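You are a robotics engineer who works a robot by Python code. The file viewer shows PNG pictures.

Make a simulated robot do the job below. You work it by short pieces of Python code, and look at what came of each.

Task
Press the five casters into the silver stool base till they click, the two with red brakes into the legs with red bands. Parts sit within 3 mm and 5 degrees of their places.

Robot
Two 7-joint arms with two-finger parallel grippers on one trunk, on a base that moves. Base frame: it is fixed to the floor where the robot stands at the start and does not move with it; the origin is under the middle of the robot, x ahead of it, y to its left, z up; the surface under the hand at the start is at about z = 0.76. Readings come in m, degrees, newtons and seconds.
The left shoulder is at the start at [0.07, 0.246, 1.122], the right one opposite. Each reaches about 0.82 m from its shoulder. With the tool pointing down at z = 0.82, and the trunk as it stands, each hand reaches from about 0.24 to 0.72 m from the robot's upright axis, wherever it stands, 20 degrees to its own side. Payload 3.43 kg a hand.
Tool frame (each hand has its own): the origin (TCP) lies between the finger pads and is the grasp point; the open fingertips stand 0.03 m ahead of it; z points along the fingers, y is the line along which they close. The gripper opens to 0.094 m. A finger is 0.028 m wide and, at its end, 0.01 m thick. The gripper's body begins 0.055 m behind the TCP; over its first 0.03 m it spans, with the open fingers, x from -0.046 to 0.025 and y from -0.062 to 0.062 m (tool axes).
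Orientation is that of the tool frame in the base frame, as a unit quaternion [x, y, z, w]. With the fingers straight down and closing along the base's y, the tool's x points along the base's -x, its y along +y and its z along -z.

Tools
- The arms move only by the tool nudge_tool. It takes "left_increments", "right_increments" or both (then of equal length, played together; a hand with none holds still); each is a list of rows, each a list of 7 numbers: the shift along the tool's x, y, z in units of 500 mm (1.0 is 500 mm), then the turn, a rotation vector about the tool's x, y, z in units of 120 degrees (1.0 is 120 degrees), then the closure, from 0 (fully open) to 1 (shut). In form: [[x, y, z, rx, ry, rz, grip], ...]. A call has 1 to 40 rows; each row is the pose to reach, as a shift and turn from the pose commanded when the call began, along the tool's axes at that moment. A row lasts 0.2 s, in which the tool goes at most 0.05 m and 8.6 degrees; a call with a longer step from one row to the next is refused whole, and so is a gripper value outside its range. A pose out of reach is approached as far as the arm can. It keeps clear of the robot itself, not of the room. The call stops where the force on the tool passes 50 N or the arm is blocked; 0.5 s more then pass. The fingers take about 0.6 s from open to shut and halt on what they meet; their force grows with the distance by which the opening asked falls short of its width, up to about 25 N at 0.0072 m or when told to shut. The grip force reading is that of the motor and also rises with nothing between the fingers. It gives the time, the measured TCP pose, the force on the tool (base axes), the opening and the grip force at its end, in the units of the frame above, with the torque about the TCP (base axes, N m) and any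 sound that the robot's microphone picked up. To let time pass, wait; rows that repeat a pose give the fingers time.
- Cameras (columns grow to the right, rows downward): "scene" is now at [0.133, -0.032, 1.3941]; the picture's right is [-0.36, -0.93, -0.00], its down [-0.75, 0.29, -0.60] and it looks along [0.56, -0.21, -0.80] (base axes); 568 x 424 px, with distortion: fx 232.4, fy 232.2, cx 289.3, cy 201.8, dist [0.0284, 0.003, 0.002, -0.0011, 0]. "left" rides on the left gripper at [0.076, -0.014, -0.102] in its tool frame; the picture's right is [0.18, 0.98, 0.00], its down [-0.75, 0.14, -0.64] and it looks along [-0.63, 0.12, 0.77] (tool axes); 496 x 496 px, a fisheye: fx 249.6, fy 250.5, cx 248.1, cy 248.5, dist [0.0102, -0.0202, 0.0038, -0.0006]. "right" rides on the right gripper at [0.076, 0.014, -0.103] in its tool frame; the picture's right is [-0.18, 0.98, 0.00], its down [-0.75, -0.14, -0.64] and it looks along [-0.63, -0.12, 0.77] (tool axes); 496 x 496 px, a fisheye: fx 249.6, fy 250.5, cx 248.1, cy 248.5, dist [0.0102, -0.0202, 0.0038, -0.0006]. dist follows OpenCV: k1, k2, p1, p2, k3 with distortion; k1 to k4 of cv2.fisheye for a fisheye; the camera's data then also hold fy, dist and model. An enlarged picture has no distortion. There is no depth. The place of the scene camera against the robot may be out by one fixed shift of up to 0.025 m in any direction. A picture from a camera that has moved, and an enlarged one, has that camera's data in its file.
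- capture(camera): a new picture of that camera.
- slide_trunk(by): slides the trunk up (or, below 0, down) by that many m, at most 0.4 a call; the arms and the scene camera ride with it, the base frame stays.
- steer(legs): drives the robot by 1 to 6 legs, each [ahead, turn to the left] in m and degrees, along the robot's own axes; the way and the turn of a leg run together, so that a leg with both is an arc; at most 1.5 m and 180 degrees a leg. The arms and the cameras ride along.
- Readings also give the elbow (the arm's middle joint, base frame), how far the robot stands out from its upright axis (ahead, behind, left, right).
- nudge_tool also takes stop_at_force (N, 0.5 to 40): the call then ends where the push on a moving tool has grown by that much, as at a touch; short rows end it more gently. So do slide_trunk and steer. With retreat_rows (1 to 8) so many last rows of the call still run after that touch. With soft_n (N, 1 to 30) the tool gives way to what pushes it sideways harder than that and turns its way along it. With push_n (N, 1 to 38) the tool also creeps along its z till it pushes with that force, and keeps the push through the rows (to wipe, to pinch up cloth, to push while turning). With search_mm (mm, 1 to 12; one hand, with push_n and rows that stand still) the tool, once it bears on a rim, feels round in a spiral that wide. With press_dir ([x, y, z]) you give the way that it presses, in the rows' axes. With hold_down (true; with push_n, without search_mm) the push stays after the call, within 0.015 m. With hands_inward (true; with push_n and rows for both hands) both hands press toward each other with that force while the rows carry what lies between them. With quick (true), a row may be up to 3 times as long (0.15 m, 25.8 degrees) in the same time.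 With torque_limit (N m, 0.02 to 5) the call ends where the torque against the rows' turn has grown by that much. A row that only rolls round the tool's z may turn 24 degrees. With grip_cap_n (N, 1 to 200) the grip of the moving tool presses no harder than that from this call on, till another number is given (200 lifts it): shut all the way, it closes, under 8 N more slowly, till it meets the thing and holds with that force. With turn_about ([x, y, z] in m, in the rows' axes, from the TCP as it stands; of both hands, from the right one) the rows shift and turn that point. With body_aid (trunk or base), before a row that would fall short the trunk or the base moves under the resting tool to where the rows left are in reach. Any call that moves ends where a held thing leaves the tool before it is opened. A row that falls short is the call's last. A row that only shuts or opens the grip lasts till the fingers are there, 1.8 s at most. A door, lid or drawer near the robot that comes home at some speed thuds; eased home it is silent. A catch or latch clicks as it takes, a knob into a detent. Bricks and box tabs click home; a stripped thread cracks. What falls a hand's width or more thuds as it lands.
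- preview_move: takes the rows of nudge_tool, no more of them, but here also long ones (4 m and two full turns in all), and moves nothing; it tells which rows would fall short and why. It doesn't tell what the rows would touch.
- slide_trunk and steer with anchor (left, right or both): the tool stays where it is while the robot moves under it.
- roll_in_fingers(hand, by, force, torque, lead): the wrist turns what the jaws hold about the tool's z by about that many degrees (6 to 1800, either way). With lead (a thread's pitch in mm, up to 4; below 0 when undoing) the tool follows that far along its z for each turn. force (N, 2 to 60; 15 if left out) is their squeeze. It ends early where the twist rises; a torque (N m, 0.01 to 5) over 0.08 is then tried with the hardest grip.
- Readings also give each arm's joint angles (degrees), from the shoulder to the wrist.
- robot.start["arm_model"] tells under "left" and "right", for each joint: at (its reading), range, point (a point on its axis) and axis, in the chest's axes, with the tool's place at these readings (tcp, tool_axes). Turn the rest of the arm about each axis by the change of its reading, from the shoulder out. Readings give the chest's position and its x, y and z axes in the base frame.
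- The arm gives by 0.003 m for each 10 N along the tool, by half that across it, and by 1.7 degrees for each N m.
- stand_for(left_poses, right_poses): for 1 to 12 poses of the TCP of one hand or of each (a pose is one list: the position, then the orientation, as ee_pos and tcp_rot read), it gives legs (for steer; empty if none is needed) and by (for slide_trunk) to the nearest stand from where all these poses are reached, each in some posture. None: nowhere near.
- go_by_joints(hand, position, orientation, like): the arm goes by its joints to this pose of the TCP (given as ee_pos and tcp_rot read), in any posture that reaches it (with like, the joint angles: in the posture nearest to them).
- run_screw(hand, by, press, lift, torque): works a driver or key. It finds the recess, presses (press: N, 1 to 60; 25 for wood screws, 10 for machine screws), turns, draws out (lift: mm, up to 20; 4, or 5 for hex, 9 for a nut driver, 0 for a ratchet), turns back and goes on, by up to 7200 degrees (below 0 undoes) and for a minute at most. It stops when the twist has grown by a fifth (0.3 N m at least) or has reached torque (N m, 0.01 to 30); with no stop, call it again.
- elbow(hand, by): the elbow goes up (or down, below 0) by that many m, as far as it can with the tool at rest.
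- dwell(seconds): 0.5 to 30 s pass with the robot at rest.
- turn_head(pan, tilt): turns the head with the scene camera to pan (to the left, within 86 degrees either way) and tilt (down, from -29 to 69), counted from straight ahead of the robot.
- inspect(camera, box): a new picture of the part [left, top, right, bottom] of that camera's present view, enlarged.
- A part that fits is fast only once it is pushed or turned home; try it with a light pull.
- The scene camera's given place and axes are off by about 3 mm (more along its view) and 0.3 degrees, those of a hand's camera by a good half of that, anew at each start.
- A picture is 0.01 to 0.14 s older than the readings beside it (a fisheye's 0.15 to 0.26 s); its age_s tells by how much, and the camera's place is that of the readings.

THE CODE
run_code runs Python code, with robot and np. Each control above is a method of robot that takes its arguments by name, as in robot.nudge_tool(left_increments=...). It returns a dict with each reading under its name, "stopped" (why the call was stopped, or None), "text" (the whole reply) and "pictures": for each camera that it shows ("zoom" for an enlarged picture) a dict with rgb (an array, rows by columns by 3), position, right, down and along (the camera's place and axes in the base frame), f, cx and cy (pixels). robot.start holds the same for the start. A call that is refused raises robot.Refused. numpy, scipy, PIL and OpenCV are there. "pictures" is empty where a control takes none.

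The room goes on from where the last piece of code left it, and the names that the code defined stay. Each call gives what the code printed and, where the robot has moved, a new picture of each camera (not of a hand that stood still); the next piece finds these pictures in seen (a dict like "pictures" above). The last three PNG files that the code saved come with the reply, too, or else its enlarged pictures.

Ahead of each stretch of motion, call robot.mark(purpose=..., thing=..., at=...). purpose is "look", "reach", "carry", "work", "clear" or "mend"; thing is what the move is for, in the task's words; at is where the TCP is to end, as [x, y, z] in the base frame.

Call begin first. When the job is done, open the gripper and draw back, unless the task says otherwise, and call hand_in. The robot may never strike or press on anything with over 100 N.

Request:
begin()

```text
The code runs in /workdir/runs/start0.
time_s: 0.0
left_ee_pos: [0.4827, -0.0735, 1.1162]
left_tcp_rot: [0.0, 1.0, 0.0, 0.001]
left_force: [0.4, 0.0, -1.4]
left_torque: [-0.02, 0.0, 0.01]
left_width: 0.094
left_grip_force: 0.0
left_joint angles: [143.8, -10.9, 46.9, 67.4, 9.7, -96.0, 77.2]
left_elbow: [0.2528, 0.1688, 1.3385]
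right_ee_pos: [0.3066, -0.4665, 1.043]
right_tcp_rot: [-0.001, 1.0, -0.001, 0.0]
right_force: [-0.4, -0.3, -0.5]
right_torque: [-0.01, 0.0, 0.06]
right_width: 0.0943
right_grip_force: 0.2
right_joint angles: [107.6, 109.8, 96.3, 125.5, -22.5, -146.3, 75.8]
right_elbow: [-0.0, -0.5287, 1.1045]
trunk travel left (down, up): [-0.702, 0.138]
robot x, y, heading: [-0.003, 0.0014, 0.4]
stands out: [0.537, 0.272, 0.31, 0.589]
chest position: [0.0007, -0.0015, 1.122]
chest axes: [[1.0, 0.0, -0.0001], [0.0, 1.0, 0.0002], [0.0001, -0.0002, 1.0]]
head pan, tilt: [-20.9, 53.3]
at 0 s; pictures: scene, right, left
```

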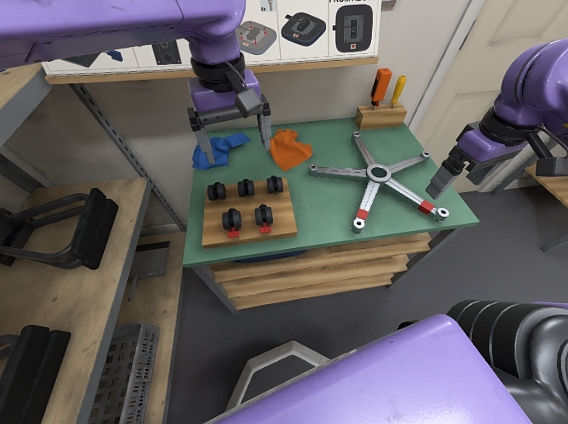

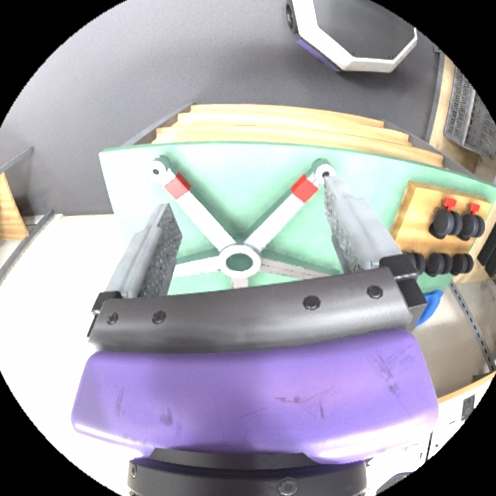

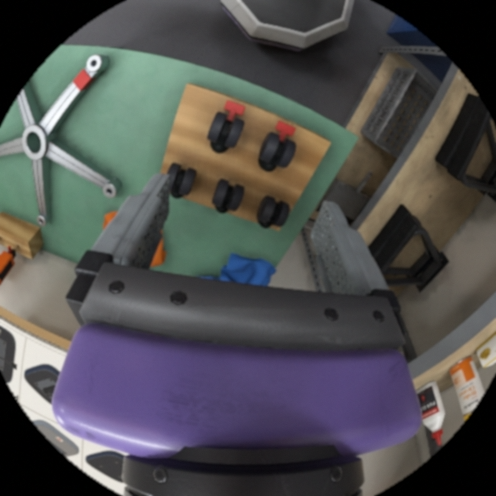

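```python
import numpy as np, cv2
from PIL import Image
print(robot.start.keys())
for k,p in robot.start['pictures'].items():
    print(k,{a:b for a,b in p.items() if a!='rgb'})
print(robot.start['arm_model'])
z1=robot.inspect(camera='scene',box=[195,160,305,250])
z2=robot.inspect(camera='scene',box=[300,120,460,245])
z3=robot.inspect(camera='left',box=[155,80,335,240])
for z in (z1,z2,z3):
    print(z['text'])
    print({a:(b if a!='rgb' else b.shape) for a,b in z['pictures']['zoom'].items()})
```

```text
dict_keys(['stopped', 'text', 'time_s', 'left_ee_pos', 'left_tcp_rot', 'left_force', 'left_torque', 'left_width', 'left_grip_force', 'left_joint angles', 'left_elbow', 'right_ee_pos', 'right_tcp_rot', 'right_force', 'right_torque', 'right_width', 'right_grip_force', 'right_joint angles', 'right_elbow', 'trunk travel left (down, up)', 'robot x, y, heading', 'stands out', 'chest position', 'chest axes', 'head pan, tilt', 'pictures', 'arm_model'])
scene {'position': array([ 0.133 , -0.032 ,  1.3941]), 'right': array([-3.567e-01, -9.342e-01, -2.000e-04]), 'down': array([-0.7494,  0.2863, -0.597 ]), 'along': array([ 0.5578, -0.2128, -0.8023]), 'f': 232.4, 'cx': 289.3, 'cy': 201.8, 'fy': 232.2, 'dist': array([ 0.0284,  0.003 ,  0.002 , -0.0011,  0.    ]), 'model': 'radial', 'age_s': 0.039}
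right {'position': array([ 0.2297, -0.4535,  1.1441]), 'right': array([ 1.841e-01,  9.829e-01, -3.000e-04]), 'down': array([ 0.752 , -0.1407,  0.6441]), 'along': array([ 0.633 , -0.1187, -0.765 ]), 'f': 249.6, 'cx': 248.1, 'cy': 248.5, 'fy': 250.5, 'dist': array([ 0.0102, -0.0202,  0.0038, -0.0006]), 'model': 'fisheye', 'age_s': 0.18}
left {'position': array([ 0.4052, -0.0866,  1.219 ]), 'right': array([-0.1843,  0.9829,  0.0012]), 'down': array([0.754 , 0.1406, 0.6417]), 'along': array([ 0.6306,  0.1191, -0.767 ]), 'f': 249.6, 'cx': 248.1, 'cy': 248.5, 'fy': 250.5, 'dist': array([ 0.0102, -0.0202,  0.0038, -0.0006]), 'model': 'fisheye', 'age_s': 0.195}
{'left': {'at': [143.82, -10.92, 46.87, 67.4, 9.71, -96.01, 77.24], 'range': [[-66.0, 170.0], [-23.0, 147.0], [-147.0, 147.0], [2.0, 144.0], [-164.0, 164.0], [-164.0, 164.0], [-172.0, 172.0]], 'point': [[0.0699, 0.1773, 0.0], [0.0699, 0.2466, 0.0], [0.1202, 0.2301, 0.0689], [0.2516, 0.1705, 0.2143], [0.3325, 0.0949, 0.2235], [0.4819, -0.0721, 0.1847], [0.4819, -0.0721, 0.1297]], 'axis': [[0.0, -1.0, 0.0002], [-0.8072, 0.0001, 0.5902], [-0.5796, 0.1892, -0.7927], [0.6655, 0.6713, -0.3264], [-0.6569, 0.7343, 0.1708], [-0.8448, -0.1909, 0.4998], [-0.0006, 0.0007, 1.0]], 'slides': [False, False, False, False, False, False, False], 'tcp': [0.482, -0.0722, -0.0053], 'tool_axes': [[-1.0, -0.0001, -0.0006], [-0.0001, 1.0, -0.0007], [0.0006, -0.0007, -1.0]]}, 'right': {'at': [107.63, 109.77, 96.27, 125.53, -22.55, -146.26, 75.8], 'range': [[-66.0, 170.0], [-23.0, 147.0], [-147.0, 147.0], [2.0, 144.0], [-164.0, 164.0], [-164.0, 164.0], [-172.0, 172.0]], 'point': [[0.0699, -0.1768, 0.0001], [0.0699, -0.246, 0.0001], [0.0419, -0.3277, -0.0087], [0.002, -0.5284, -0.018], [0.1038, -0.5277, 0.0263], [0.3053, -0.4655, 0.1116], [0.3054, -0.4656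, 0.0566]], 'axis': [[0.0, -1.0, 0.0002], [0.3029, -0.0002, -0.953], [-0.3224, -0.9411, -0.1022], [-0.399, 0.0372, 0.9162], [0.8859, 0.2734, 0.3748], [0.8408, -0.2122, -0.4981], [0.0021, -0.0015, -1.0]], 'slides': [False, False, False, False, False, False, False], 'tcp': [0.3057, -0.4658, -0.0784], 'tool_axes': [[-1.0, -0.0012, -0.0021], [-0.0012, 1.0, -0.0015], [0.0021, -0.0015, -1.0]]}}
4.68 times; it has an f, cx and cy of its own
{'position': array([ 0.133 , -0.032 ,  1.3941]), 'right': array([-3.567e-01, -9.342e-01, -2.000e-04]), 'down': array([-0.7494,  0.2863, -0.597 ]), 'along': array([ 0.5578, -0.2128, -0.8023]), 'f': 1088.1, 'cx': 466.6, 'cy': 195.7, 'age_s': 0.039, 'rgb': (421, 568, 3)}
3.37 times; it has an f, cx and cy of its own
{'position': array([ 0.133 , -0.032 ,  1.3941]), 'right': array([-3.567e-01, -9.342e-01, -2.000e-04]), 'down': array([-0.7494,  0.2863, -0.597 ]), 'along': array([ 0.5578, -0.2128, -0.8023]), 'f': 784.0, 'cx': -18.2, 'cy': 275.6, 'age_s': 0.039, 'rgb': (421, 568, 3)}
2.20 times; it has an f, cx and cy of its own
{'position': array([ 0.4052, -0.0866,  1.219 ]), 'right': array([-0.1843,  0.9829,  0.0012]), 'down': array([0.754 , 0.1406, 0.6417]), 'along': array([ 0.6306,  0.1191, -0.767 ]), 'f': 548.3, 'cx': 257.5, 'cy': 489.5, 'age_s': 0.195, 'rgb': (496, 496, 3)}
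at 0 s; pictures: 002_zoom.png, 003_zoom.png, 004_zoom.png
```

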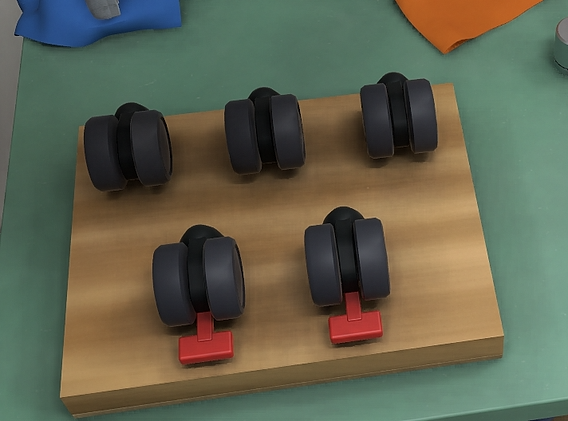

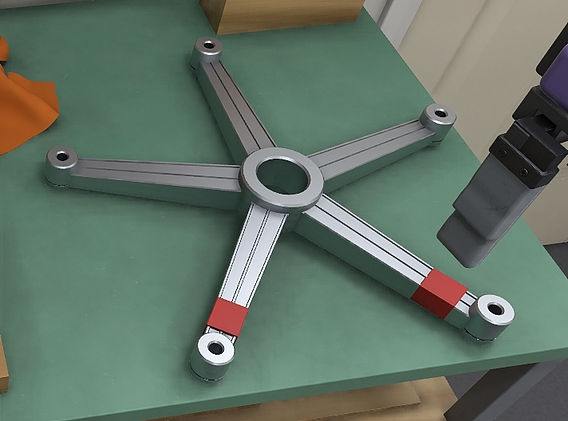

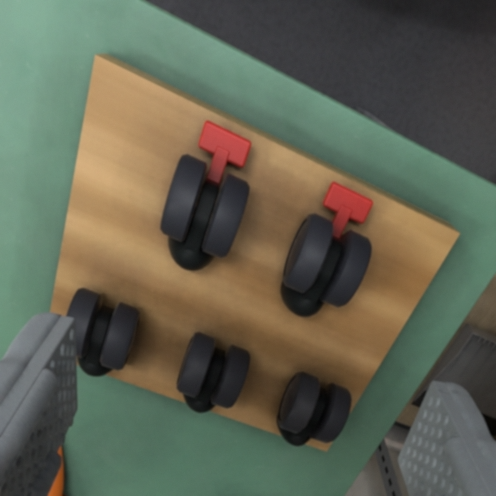

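```python
from scipy.spatial.transform import Rotation as Rot
def ray(p,u,v):
    f=p['f'];fy=p.get('fy',f)
    K=np.array([[f,0,p['cx']],[0,fy,p['cy']],[0,0,1.]])
    pt=np.array([[[u,v]]],float)
    if p.get('model')=='fisheye':
        x,y=cv2.fisheye.undistortPoints(pt,K,np.array(p['dist'],float))[0,0]
    elif 'dist' in p:
        x,y=cv2.undistortPoints(pt,K,np.array(p['dist'],float))[0,0]
    else:
        x,y=(u-p['cx'])/f,(v-p['cy'])/fy
    d=x*p['right']+y*p['down']+p['along']
    return np.array(p['position']),d/np.linalg.norm(d)
def proj(p,X):
    X=np.atleast_2d(np.array(X,float))-p['position']
    c=np.stack([X@p['right'],X@p['down'],X@p['along']],1)
    f=p['f'];fy=p.get('fy',f)
    K=np.array([[f,0,p['cx']],[0,fy,p['cy']],[0,0,1.]])
    if p.get('model')=='fisheye':
        return cv2.fisheye.projectPoints(c[None],np.zeros(3),np.zeros(3),K,np.array(p['dist'],float))[0].reshape(-1,2)
    d=np.array(p['dist'],float) if 'dist' in p else None
    return cv2.projectPoints(c,np.zeros(3),np.zeros(3),K,d)[0].reshape(-1,2)
def tri(obs):
    A=np.zeros((3,3));b=np.zeros(3);rs=[ray(*o) for o in obs]
    for o,d in rs:
        M=np.eye(3)-np.outer(d,d);A+=M;b+=M@o
    X=np.linalg.solve(A,b)
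    return X,[float(np.linalg.norm(np.cross(X-o,d))) for o,d in rs]
def onz(p,u,v,z):
    o,d=ray(p,u,v);return o+d*(z-o[2])/d[2]
def zoom(cam,box):
    return robot.inspect(camera=cam,box=[int(round(b)) for b in box])['pictures']['zoom']
def save(p,name,s=2,gamma=1.0):
    im=p['rgb'] if isinstance(p,dict) else p
    im=(255*(im/255.)**gamma).astype(np.uint8)
    Image.fromarray(cv2.resize(im,None,fx=s,fy=s,interpolation=cv2.INTER_CUBIC)).save(name)
np.set_printoptions(precision=4,suppress=True)
S0=robot.start['pictures']
Z1,Z2,Z3=[z['pictures']['zoom'] for z in (z1,z2,z3)]
Z4=zoom('right',[140,130,350,300])
Z5=zoom('left',[10,40,180,235])
Z6=zoom('scene',[212,192,284,246])
save(Z4,'a.png');save(Z5,'b.png');save(Z6,'c.png',gamma=0.6)
```

```text
at 0 s; pictures: a.png, b.png, c.png
```

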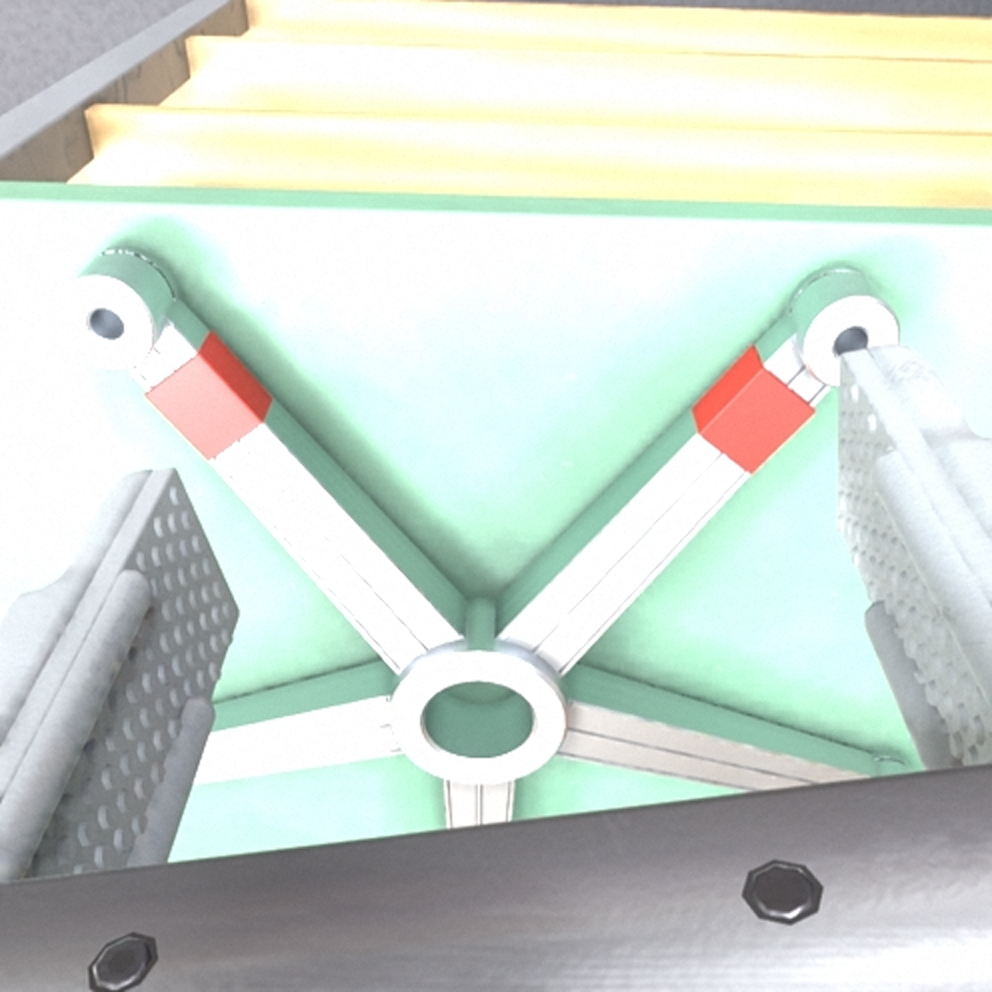

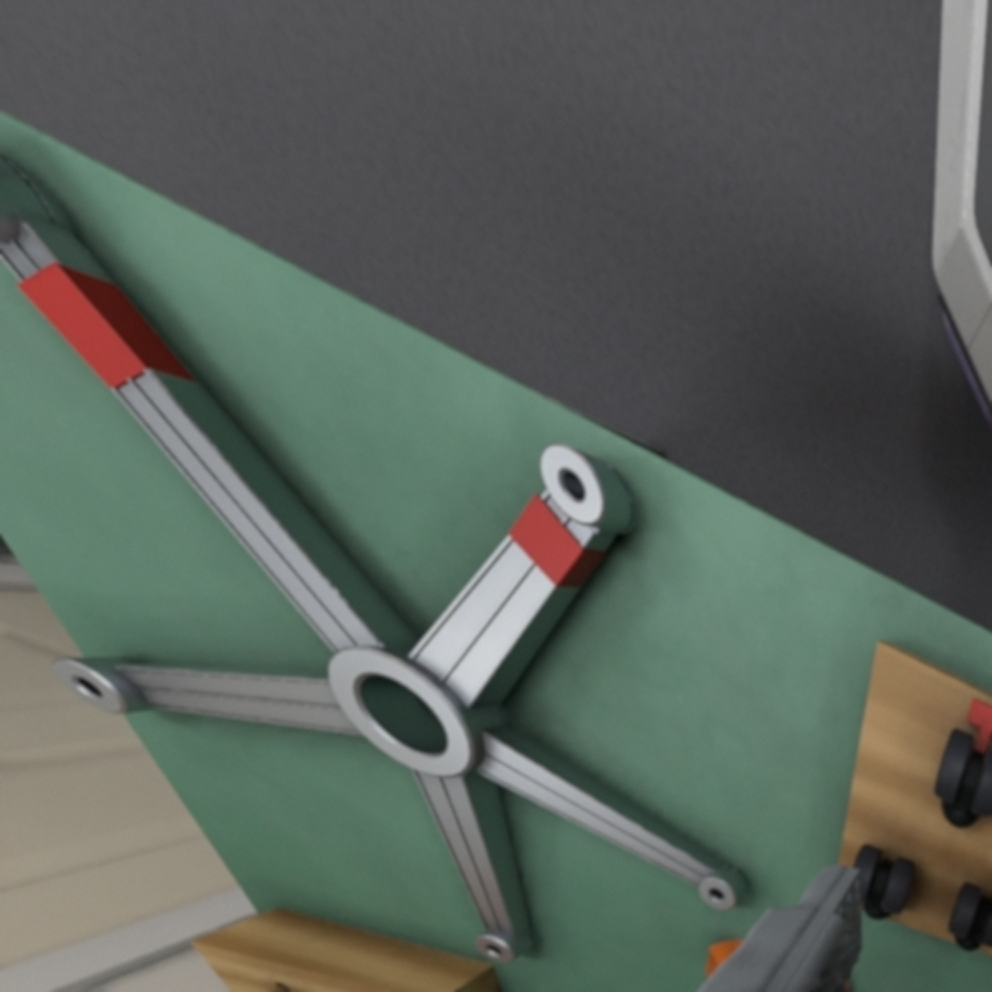

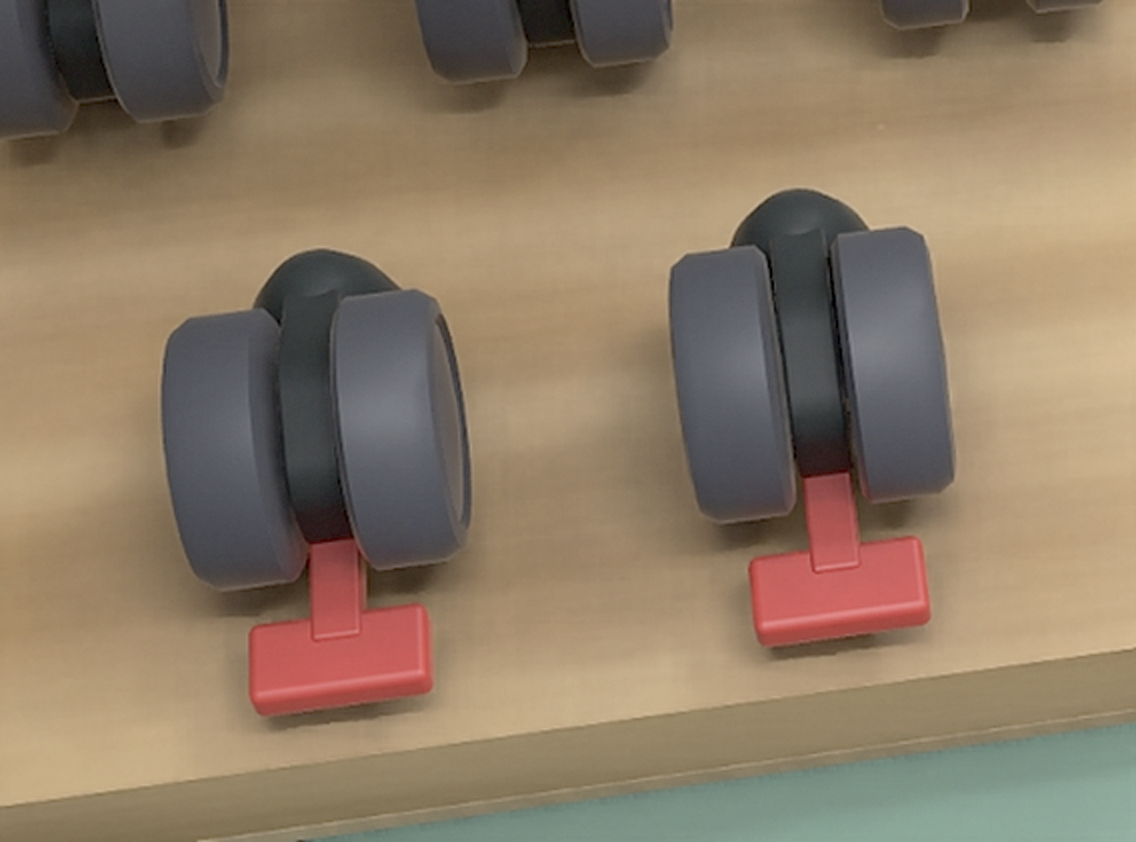

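```python
h=lambda u,v:((u+.5)/2-.5,(v+.5)/2-.5)
obs={'A':[(Z2,216,348),(Z4,*h(850,341)),(Z5,*h(571,483))],
'B':[(Z2,495,309),(Z4,*h(106,323))],
'C':[(Z2,441,113),(Z5,*h(86,686))],
'D':[(Z2,208,45),(Z5,*h(494,947))],
'E':[(Z2,62,156),(Z5,*h(716,892))],
'H':[(Z2,283,176),(Z4,*h(478,718)),(Z5,*h(401,712))],
'k1':[(Z1,503,336),(Z3,96,54)],
'k2':[(Z1,60,398),(Z3,459,234)],
'k3':[(Z1,79,127),(Z3,327,451)],
}
for k,o in obs.items():
    print(k,tri(o), tri(o[1:]) if len(o)>2 else '')
from scipy.optimize import least_squares
def isscene(p): return abs(p['position'][2]-1.3941)<1e-3
keys=list(obs)
def res(x):
    r=[]
    for i,k in enumerate(keys):
        X=x[3+3*i:6+3*i]
        for p,u,v in obs[k]:
            o,d=ray(p,u,v)
            if isscene(p): o=o+x[:3]
            r+=list(np.cross(X-o,d))
    return np.array(r)
x0=np.concatenate([np.zeros(3)]+[tri(obs[k])[0] for k in keys])
s=least_squares(res,x0)
print(s.x[:3],np.abs(s.fun).max())
for i,k in enumerate(keys): print(k,s.x[3+3*i:6+3*i])
Z7=zoom('right',[400,180,496,290])
Z8=zoom('left',[195,90,305,180])
Z9=zoom('left',[160,130,295,240])
save(Z7,'a.png');save(Z8,'b.png',gamma=0.6);save(Z9,'c.png',gamma=0.6)
```

```text
A (array([ 0.3958, -0.3604,  0.7942]), [0.005305480232432521, 0.0025289747575817736, 0.0037250816981243577]) (array([ 0.3932, -0.3624,  0.7942]), [0.0013076083919608397, 0.001307608391960755])
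B (array([ 0.342 , -0.6191,  0.7952]), [0.002365674294036055, 0.002365674294035951]) 
C (array([ 0.5633, -0.732 ,  0.8106]), [0.0032432433460331655, 0.003243243346033069]) 
D (array([ 0.7332, -0.5352,  0.8316]), [0.004602162036047659, 0.004602162036047593]) 
E (array([ 0.6231, -0.3033,  0.8455]), [0.00017648617300539466, 0.00017648617300527713]) 
H (array([ 0.5446, -0.5266,  0.8034]), [0.007058956675298243, 0.0032288807397392047, 0.004253769014319092]) (array([ 0.5412, -0.528 ,  0.8021]), [0.0008528369824054474, 0.0008528369824054824])
k1 (array([ 0.433 , -0.1738,  0.8075]), [0.003564781758211856, 0.00356478175821186]) 
k2 (array([0.4933, 0.0869, 0.7907]), [0.006856175024969175, 0.006856175024969237]) 
k3 (array([0.7002, 0.0419, 0.7951]), [0.007197096043935501, 0.007197096043935556]) 
[-0.0021 -0.0102 -0.0127] 0.0013853917775275282
A [ 0.3933 -0.3621  0.7935]
B [ 0.3398 -0.6203  0.7921]
C [ 0.5666 -0.75    0.7954]
D [ 0.7552 -0.5658  0.8006]
E [ 0.6487 -0.3288  0.8018]
H [ 0.5417 -0.5278  0.802 ]
k1 [ 0.4342 -0.182   0.7877]
k2 [0.4911 0.0817 0.7857]
k3 [0.6986 0.037  0.7889]
at 0 s; pictures: a.png, b.png, c.png
```

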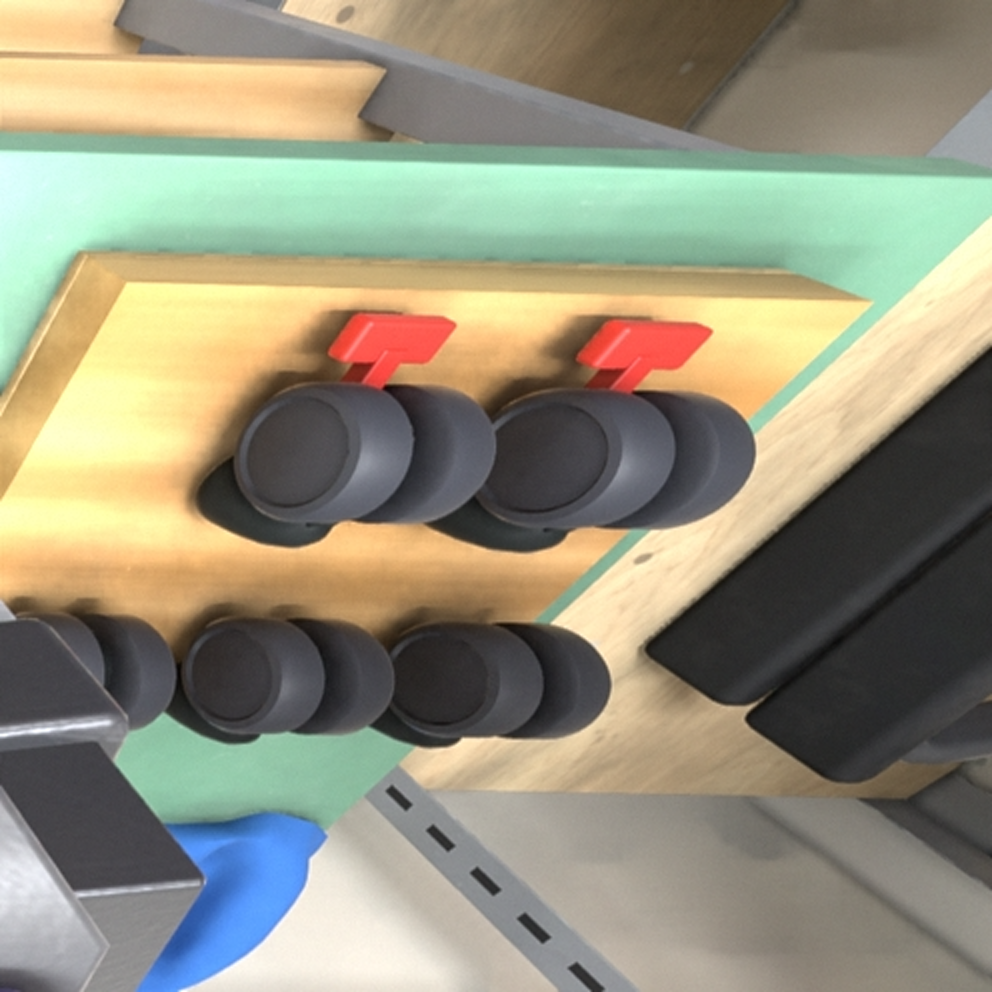

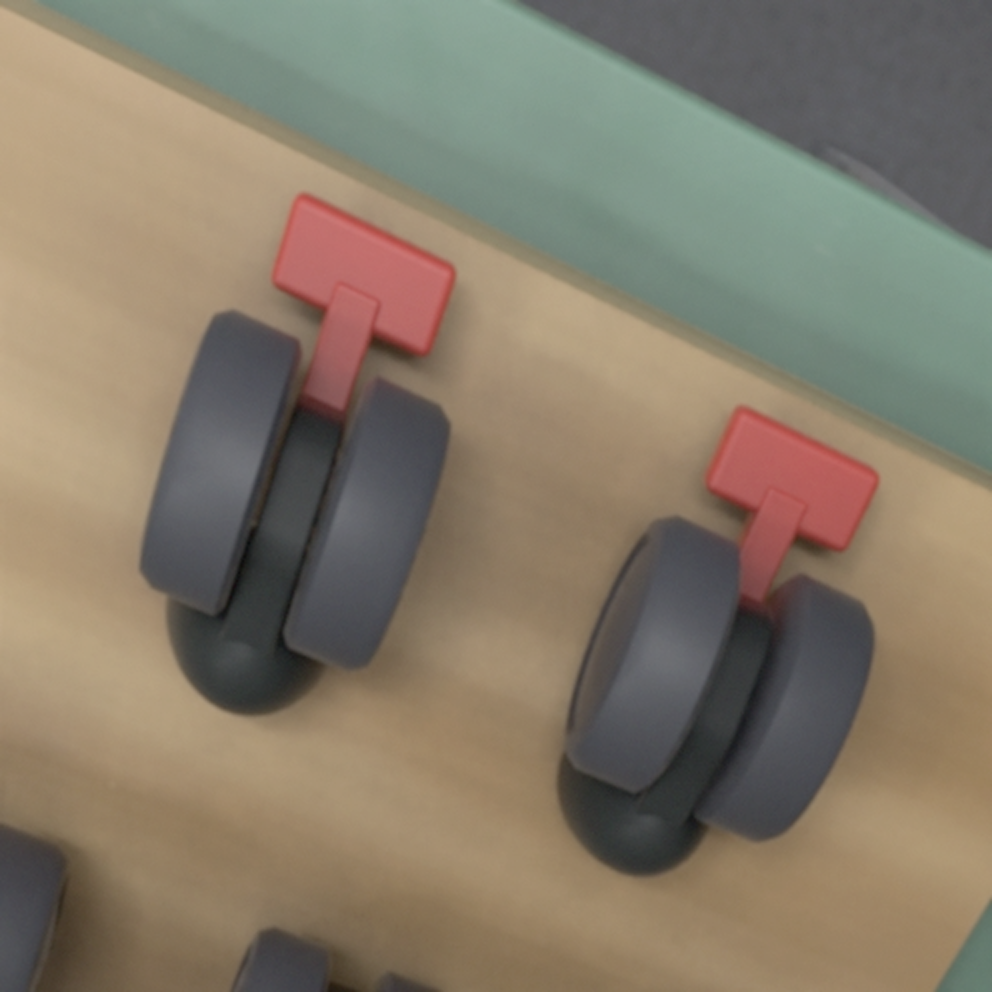

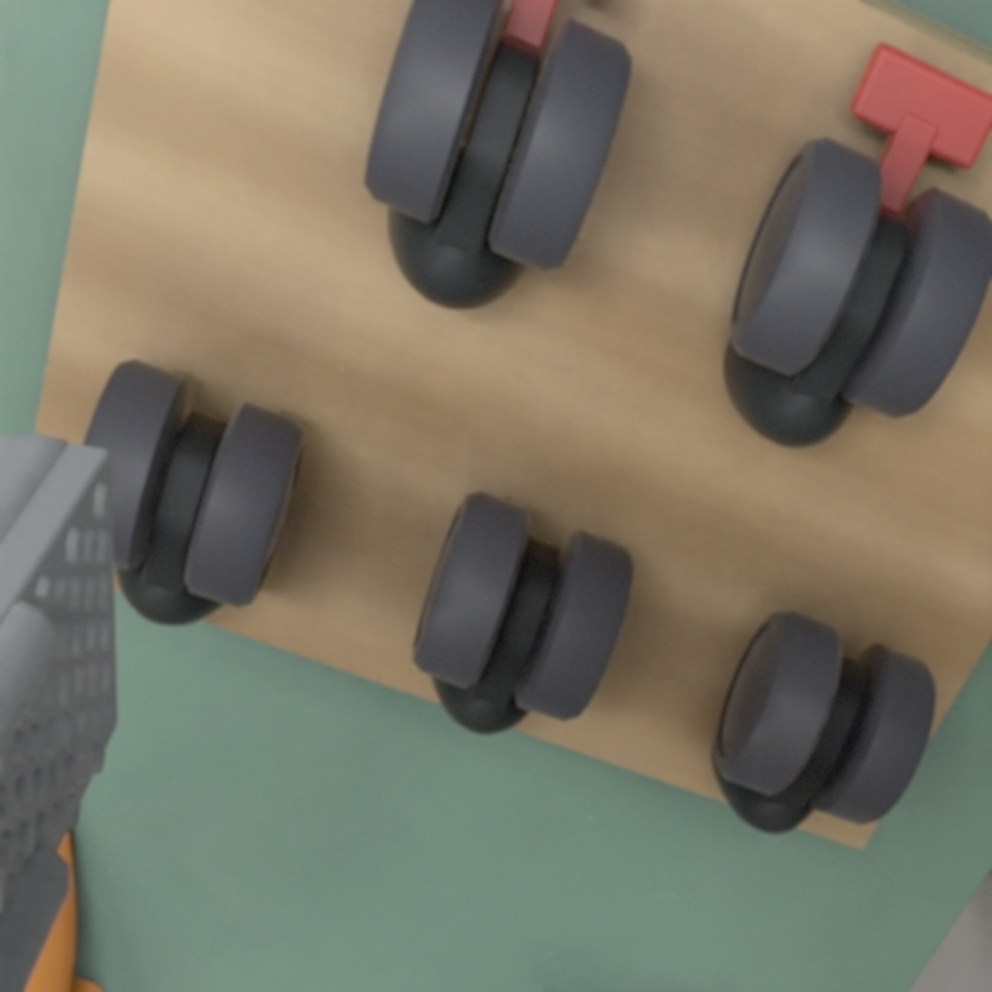

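```python
sh=s.x[:3]
def cs(p):
    q=dict(p);q['position']=p['position']+sh;return q
Za=zoom('scene',[170,200,500,424]);save(Za,'a.png',gamma=0.7)
Zb=zoom('left',[190,0,400,140]);save(Zb,'b.png',gamma=0.7)
Zc=zoom('right',[230,0,450,170]);save(Zc,'c.png',gamma=0.9)
for uv in [(184,264),(480,222),(408,120),(197,130)]:
    print(onz(cs(S0['scene']),*uv,0.76))
def Rdown(yaw):
    return Rot.from_euler('z',yaw,degrees=True)*Rot.from_quat([0,1,0,0])
def pose(p,yaw): return [float(a) for a in p]+[float(a) for a in Rdown(yaw).as_quat()]
cas={k:onz(cs(Z1),*uv,0.825) for k,uv in dict(b1=(347,261),b2=(198,282),p1=(399,119),p2=(265,134),p3=(128,150)).items()}
print(cas)
soc={k:s.x[3+3*i:6+3*i].copy() for i,k in enumerate(keys) if k in 'ABCDE'}
P=[pose(v,-12) for v in cas.values()]+[pose([v[0]-0.02,v[1],0.84],-12) for v in soc.values()]
print(robot.stand_for(right_poses=P))
for k,p in zip(list(cas)+list(soc),P):
    print(k,robot.stand_for(right_poses=[p])['text'])
```

```text
[0.467  0.1402 0.76  ]
[ 0.2819 -0.7287  0.76  ]
[ 0.8003 -0.8656  0.76  ]
[1.064  0.0255 0.76  ]
{'b1': array([ 0.4974, -0.1039,  0.825 ]), 'b2': array([ 0.515 , -0.0157,  0.825 ]), 'p1': array([ 0.5941, -0.1702,  0.825 ]), 'p2': array([ 0.6134, -0.0827,  0.825 ]), 'p3': array([0.6323, 0.005 , 0.825 ])}
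{'stopped': None, 'text': 'legs: None\nby: None', 'legs': None, 'by': None, 'pictures': {}}
b1 legs: []
by: 0.0
b2 legs: [[0.075, 0.0]]
by: 0.0
p1 legs: [[0.075, 0.0]]
by: 0.0
p2 legs: [[0.0, 45.0], [0.1061, 0.0], [0.0, -45.0]]
by: 0.0
p3 legs: [[0.0, 26.6], [0.1677, 0.0], [0.0, -26.6]]
by: 0.0
A legs: []
by: 0.0
B legs: []
by: 0.0
C legs: [[0.0, -71.6], [0.2372, 0.0], [0.0, 71.6]]
by: 0.0
D legs: [[0.0, -71.6], [0.2372, 0.0], [0.0, 101.6]]
by: -0.1
E legs: [[0.075, 0.0]]
by: 0.0
at 0 s; pictures: scene, a.png, b.png, c.png
```

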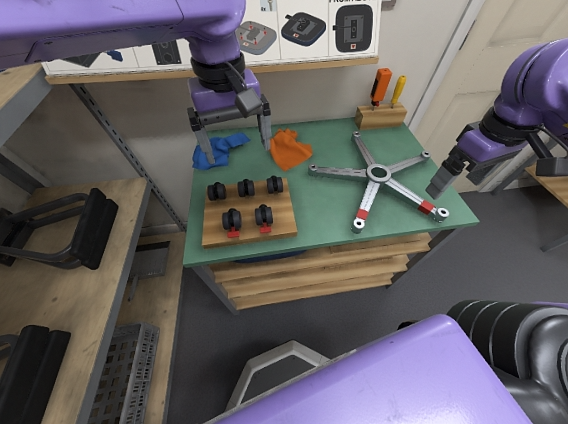

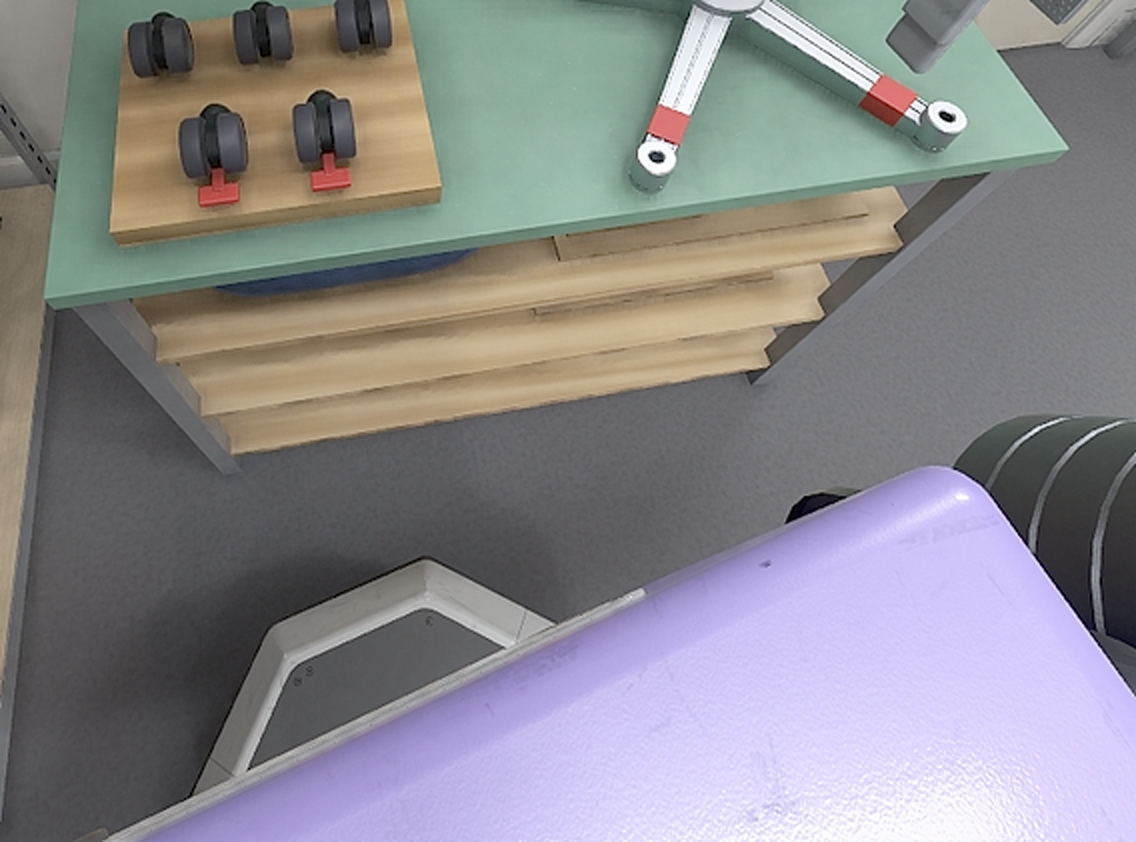

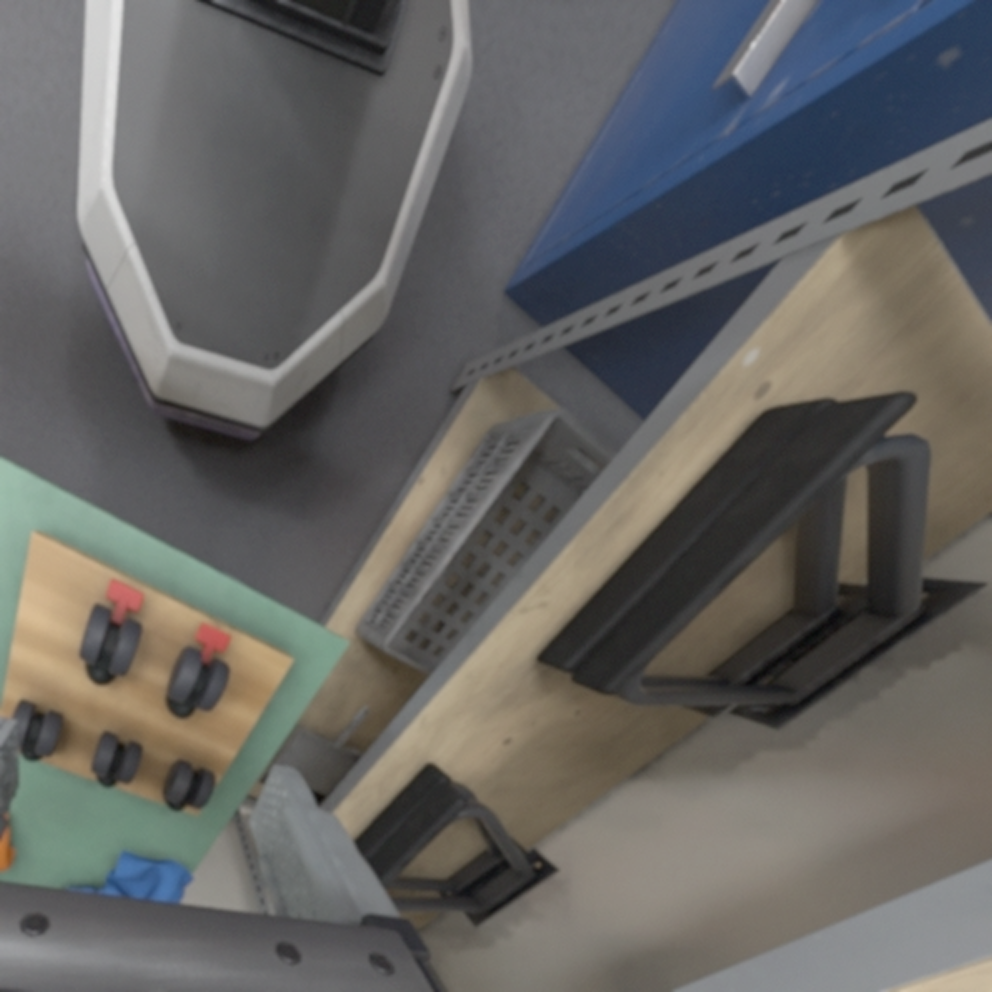

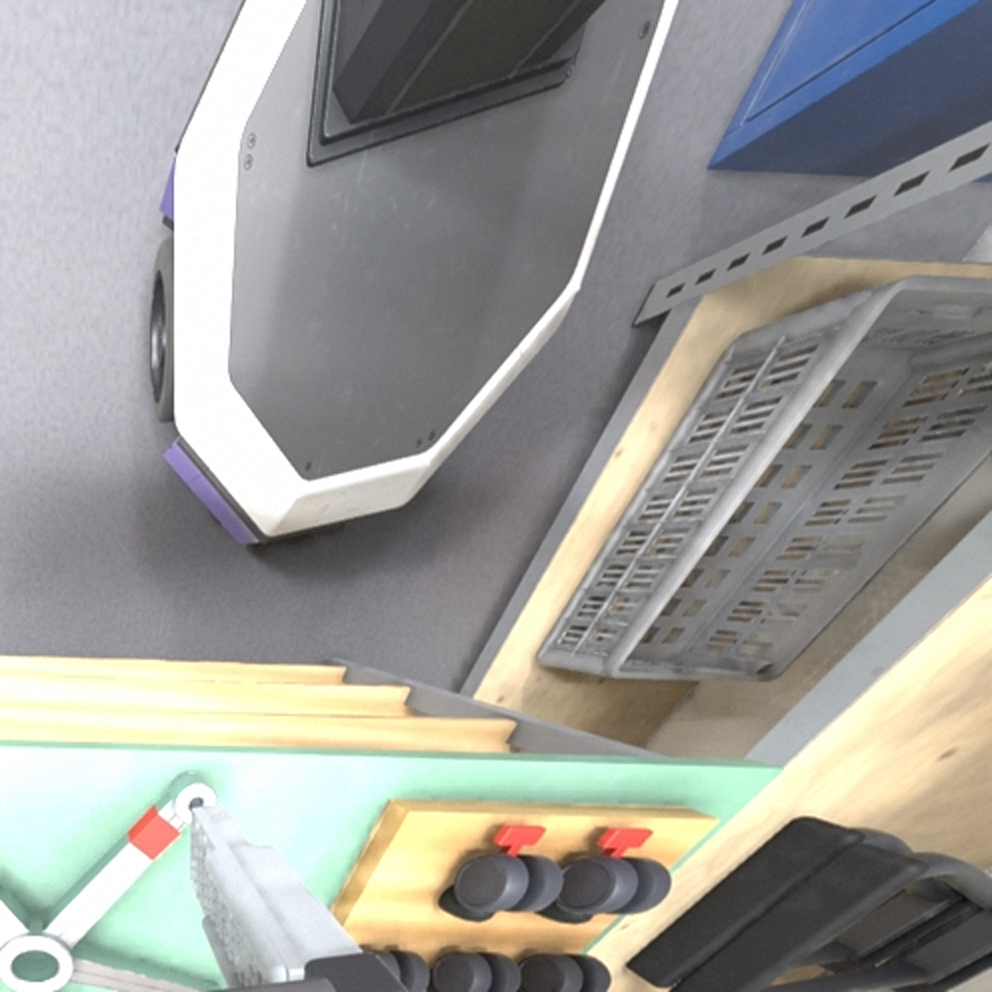

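```python
def zoomat(cam,full,X,half=35):
    u,v=proj(full,X)[0]
    H,W=full['rgb'].shape[:2]
    hx=half*W/H
    u=np.clip(u,hx,W-hx);v=np.clip(v,half,H-half)
    return zoom(cam,[u-hx,v-half,u+hx,v+half])
def ortho(p,c,z,half=0.03,res=0.0002):
    n=int(round(2*half/res))+1
    a=np.linspace(half,-half,n)
    X,Y=np.meshgrid(c[0]+a,c[1]+a,indexing='ij')
    uv=proj(p,np.stack([X.ravel(),Y.ravel(),np.full(X.size,z)],1)).reshape(n,n,2).astype(np.float32)
    return cv2.remap(p['rgb'],uv[...,0],uv[...,1],cv2.INTER_CUBIC)
SZ={}
for k in 'ABCDE':
    SZ['scene',k]=zoomat('scene',cs(S0['scene']),soc[k])
for k in 'ACDE':
    SZ['left',k]=zoomat('left',S0['left'],soc[k],25)
for k in 'AB':
    SZ['right',k]=zoomat('right',S0['right'],soc[k],30)
rows=[]
for cam in ['scene','left','right']:
    r=[]
    for k in 'ABCDE':
        if (cam,k) in SZ:
            p=SZ[cam,k];p=cs(p) if cam=='scene' else p
            im=ortho(p,soc[k],0.795).copy();cv2.drawMarker(im,(150,150),(255,0,0),cv2.MARKER_CROSS,12,1)
        else: im=np.zeros((301,301,3),np.uint8)
        r.append(im)
    rows.append(np.hstack(r))
save(np.vstack(rows),'a.png',1)
print('shelf post',tri([(Zb,*h(455,390)),(Zc,*h(637,322))]))
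print('cab',tri([(Zb,*h(506,291)),(Zc,*h(711,166))]))
print('base nose',tri([(Zb,*h(168,345)),(Zc,*h(302,482))]),tri([(Zb,*h(163,415)),(Zc,*h(250,543))]))
print('table foot',onz(cs(Za),*h(238,472),0),onz(cs(Za),*h(755,385),0))
```

```text
shelf post (array([0.1029, 0.4894, 0.0139]), [0.003956054862372627, 0.003956054862372595])
cab (array([-0.0197,  0.4962,  0.0229]), [0.002890029137502769, 0.0028900291375028066])
base nose (array([ 0.2014, -0.0924,  0.2644]), [0.0019388484483732, 0.0019388484483732378]) (array([ 0.253 , -0.0869,  0.065 ]), [0.0038144287727078403, 0.003814428772707839])
table foot [0.4808 0.1186 0.    ] [ 0.305  -0.7129  0.    ]
at 0 s; pictures: a.png
```

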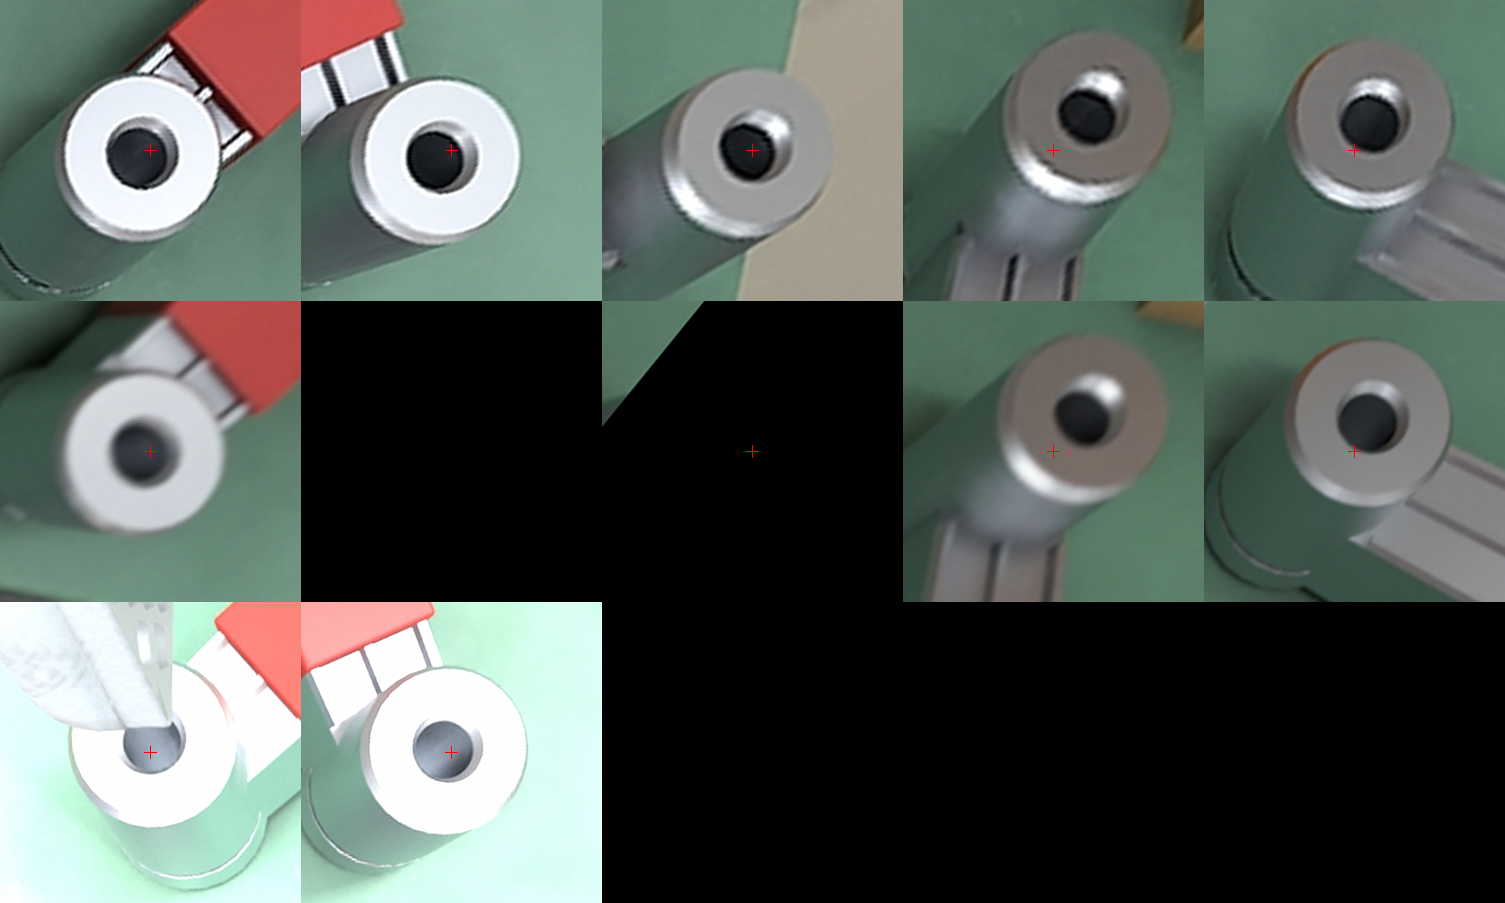

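```python
CAL={'scene':np.zeros(6),'left':np.zeros(6),'right':np.zeros(6)}
def corr(p,cam,cal=None):
    c=(cal or CAL)[cam]
    M=np.stack([p['right'],p['down'],p['along']],1)
    U,_,Vt=np.linalg.svd(M);M=U@Vt
    q=dict(p);q['position']=p['position']+M@c[:3]
    M2=M@Rot.from_rotvec(c[3:]).as_matrix()
    q['right'],q['down'],q['along']=M2.T
    return q
OB=[]  # name, cam, pic, u, v
def addo(k,cam,col,row):
    p=SZ[cam,k];pp=cs(p) if cam=='scene' else p
    X=[soc[k][0]-(row-150)*.0002,soc[k][1]-(col-150)*.0002,0.795]
    u,v=proj(pp,X)[0];OB.append((k,cam,p,u,v))
for k,(c,r) in dict(A=(142,151),B=(443-301,155),C=(756-602,145),D=(1094-903,107),E=(1375-1204,115)).items(): addo(k,'scene',c,r)
for k,(c,r) in dict(A=(145,452-301),D=(1091-903,410-301),E=(1373-1204,416-301)).items(): addo(k,'left',c,r)
for k,(c,r) in dict(A=(153,738-602),B=(448-301,746-602)).items(): addo(k,'right',c,r)
OB+=[('C','left',Z5,*h(86,686)),
('H','scene',Z2,283,176),('H','right',Z4,*h(478,718)),('H','left',Z5,*h(401,712)),
('k1','scene',Z1,503,336),('k1','left',Z3,96,54),('k1','right',Z7,*h(125,283)),
('k2','scene',Z1,60,398),('k2','left',Z3,459,234),('k2','right',Z7,*h(873,301)),
('k3','scene',Z1,79,127),('k3','left',Z9,*h(864,850)),
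('l1a','scene',Z6,*h(858,566)),('l1a','left',Z8,*h(339,284)),('l1a','right',Z7,*h(383,350)),
('l1b','scene',Z6,*h(815,571)),('l1b','left',Z8,*h(379,301)),('l1b','right',Z7,*h(404,352)),
('l2a','scene',Z6,*h(360,634)),('l2a','left',Z8,*h(770,489)),('l2a','right',Z7,*h(638,355)),
('l2b','scene',Z6,*h(314,639)),('l2b','left',Z8,*h(805,505)),('l2b','right',Z7,*h(657,357))]
free=['l1a','l1b','l2a','l2b']
def unpack(x):
    cal={'scene':x[0:6],'left':x[6:12],'right':x[12:18]}
    cx,cy,z,R,a,zh=x[18:24]
    P={k:np.array([cx+R*np.cos(a+i*2*np.pi/5),cy+R*np.sin(a+i*2*np.pi/5),z]) for i,k in enumerate('ABCDE')}
    P['H']=np.array([cx,cy,zh])
    kx,ky,kz,ka,kw,kd=x[24:30]
    U=np.array([np.cos(ka),np.sin(ka),0]);V=np.array([-np.sin(ka),np.cos(ka),0])
    P['k2']=np.array([kx,ky,kz]);P['k1']=P['k2']-kw*V;P['k3']=P['k2']+kd*U
    for i,k in enumerate(free):P[k]=x[30+3*i:33+3*i]
    return cal,P
def res(x):
    cal,P=unpack(x);r=[]
    for k,cam,p,u,v in OB:
        o,d=ray(corr(p,cam,cal),u,v);w=P[k]-o
        r+=list(np.cross(w/np.linalg.norm(w),d)/0.0006)
    r+=list(x[0:3]/0.015)+list(x[3:6]/0.004)+list(x[6:9]/0.0015)+list(x[9:12]/0.0025)+list(x[12:15]/0.0015)+list(x[15:18]/0.0025)
    return np.array(r)
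x0=np.concatenate([np.zeros(18),[0.54,-0.527,0.795,0.222,np.radians(132),0.8],[0.491,0.082,0.787,-0.21,0.27,0.21],[0.46,-0.1,0.81]*2,[0.48,-0.01,0.81]*2])
ba=least_squares(res,x0);CAL,PT=unpack(ba.x)
print(CAL,np.abs(ba.fun).max(),ba.x[18:30])
cov=np.linalg.inv(ba.jac.T@ba.jac);print(np.sqrt(np.diag(cov))[:30])
for k,v in PT.items():print(k,v)
CZ={}
for k,X in cas.items():
    CZ['scene',k]=zoomat('scene',cs(S0['scene']),X,30)
    CZ['left',k]=zoomat('left',S0['left'],X,36)
CZ['right','b1']=zoomat('right',S0['right'],cas['b1'],26)
save(CZ['right','b1'],'a.png',gamma=0.7);save(CZ['left','b1'],'b.png',gamma=0.6)
```

```text
{'scene': array([ 0.0099,  0.0027,  0.0109, -0.0026,  0.    ,  0.0006]), 'left': array([-0.0011,  0.0011,  0.0018, -0.0008,  0.0007, -0.001 ]), 'right': array([ 0.0004, -0.0013, -0.002 , -0.0024, -0.0023, -0.0039])} 4.498568950271204 [ 0.5466 -0.53    0.7929  0.2256  2.3053  0.798   0.493   0.0816  0.7863
 -0.2077  0.2703  0.2147]
[0.0018 0.0017 0.0021 0.0017 0.0017 0.0015 0.0014 0.0013 0.0011 0.0016
 0.0014 0.0015 0.0015 0.0012 0.0011 0.002  0.0015 0.0014 0.0018 0.0019
 0.0025 0.0013 0.0017 0.0025 0.0016 0.0023 0.0025 0.0018 0.0016 0.0013]
A [ 0.3954 -0.3626  0.7929]
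B [ 0.3407 -0.6221  0.7929]
C [ 0.5706 -0.7544  0.7929]
D [ 0.7674 -0.5766  0.7929]
E [ 0.6592 -0.3345  0.7929]
H [ 0.5466 -0.53    0.798 ]
k2 [0.493  0.0816 0.7863]
k1 [ 0.4372 -0.1828  0.7863]
k3 [0.7031 0.0374 0.7863]
l1a [ 0.4684 -0.1015  0.8065]
l1b [ 0.47   -0.0939  0.8067]
l2a [ 0.4867 -0.0134  0.8068]
l2b [ 0.4886 -0.0058  0.8065]
at 0 s; pictures: a.png, b.png
```

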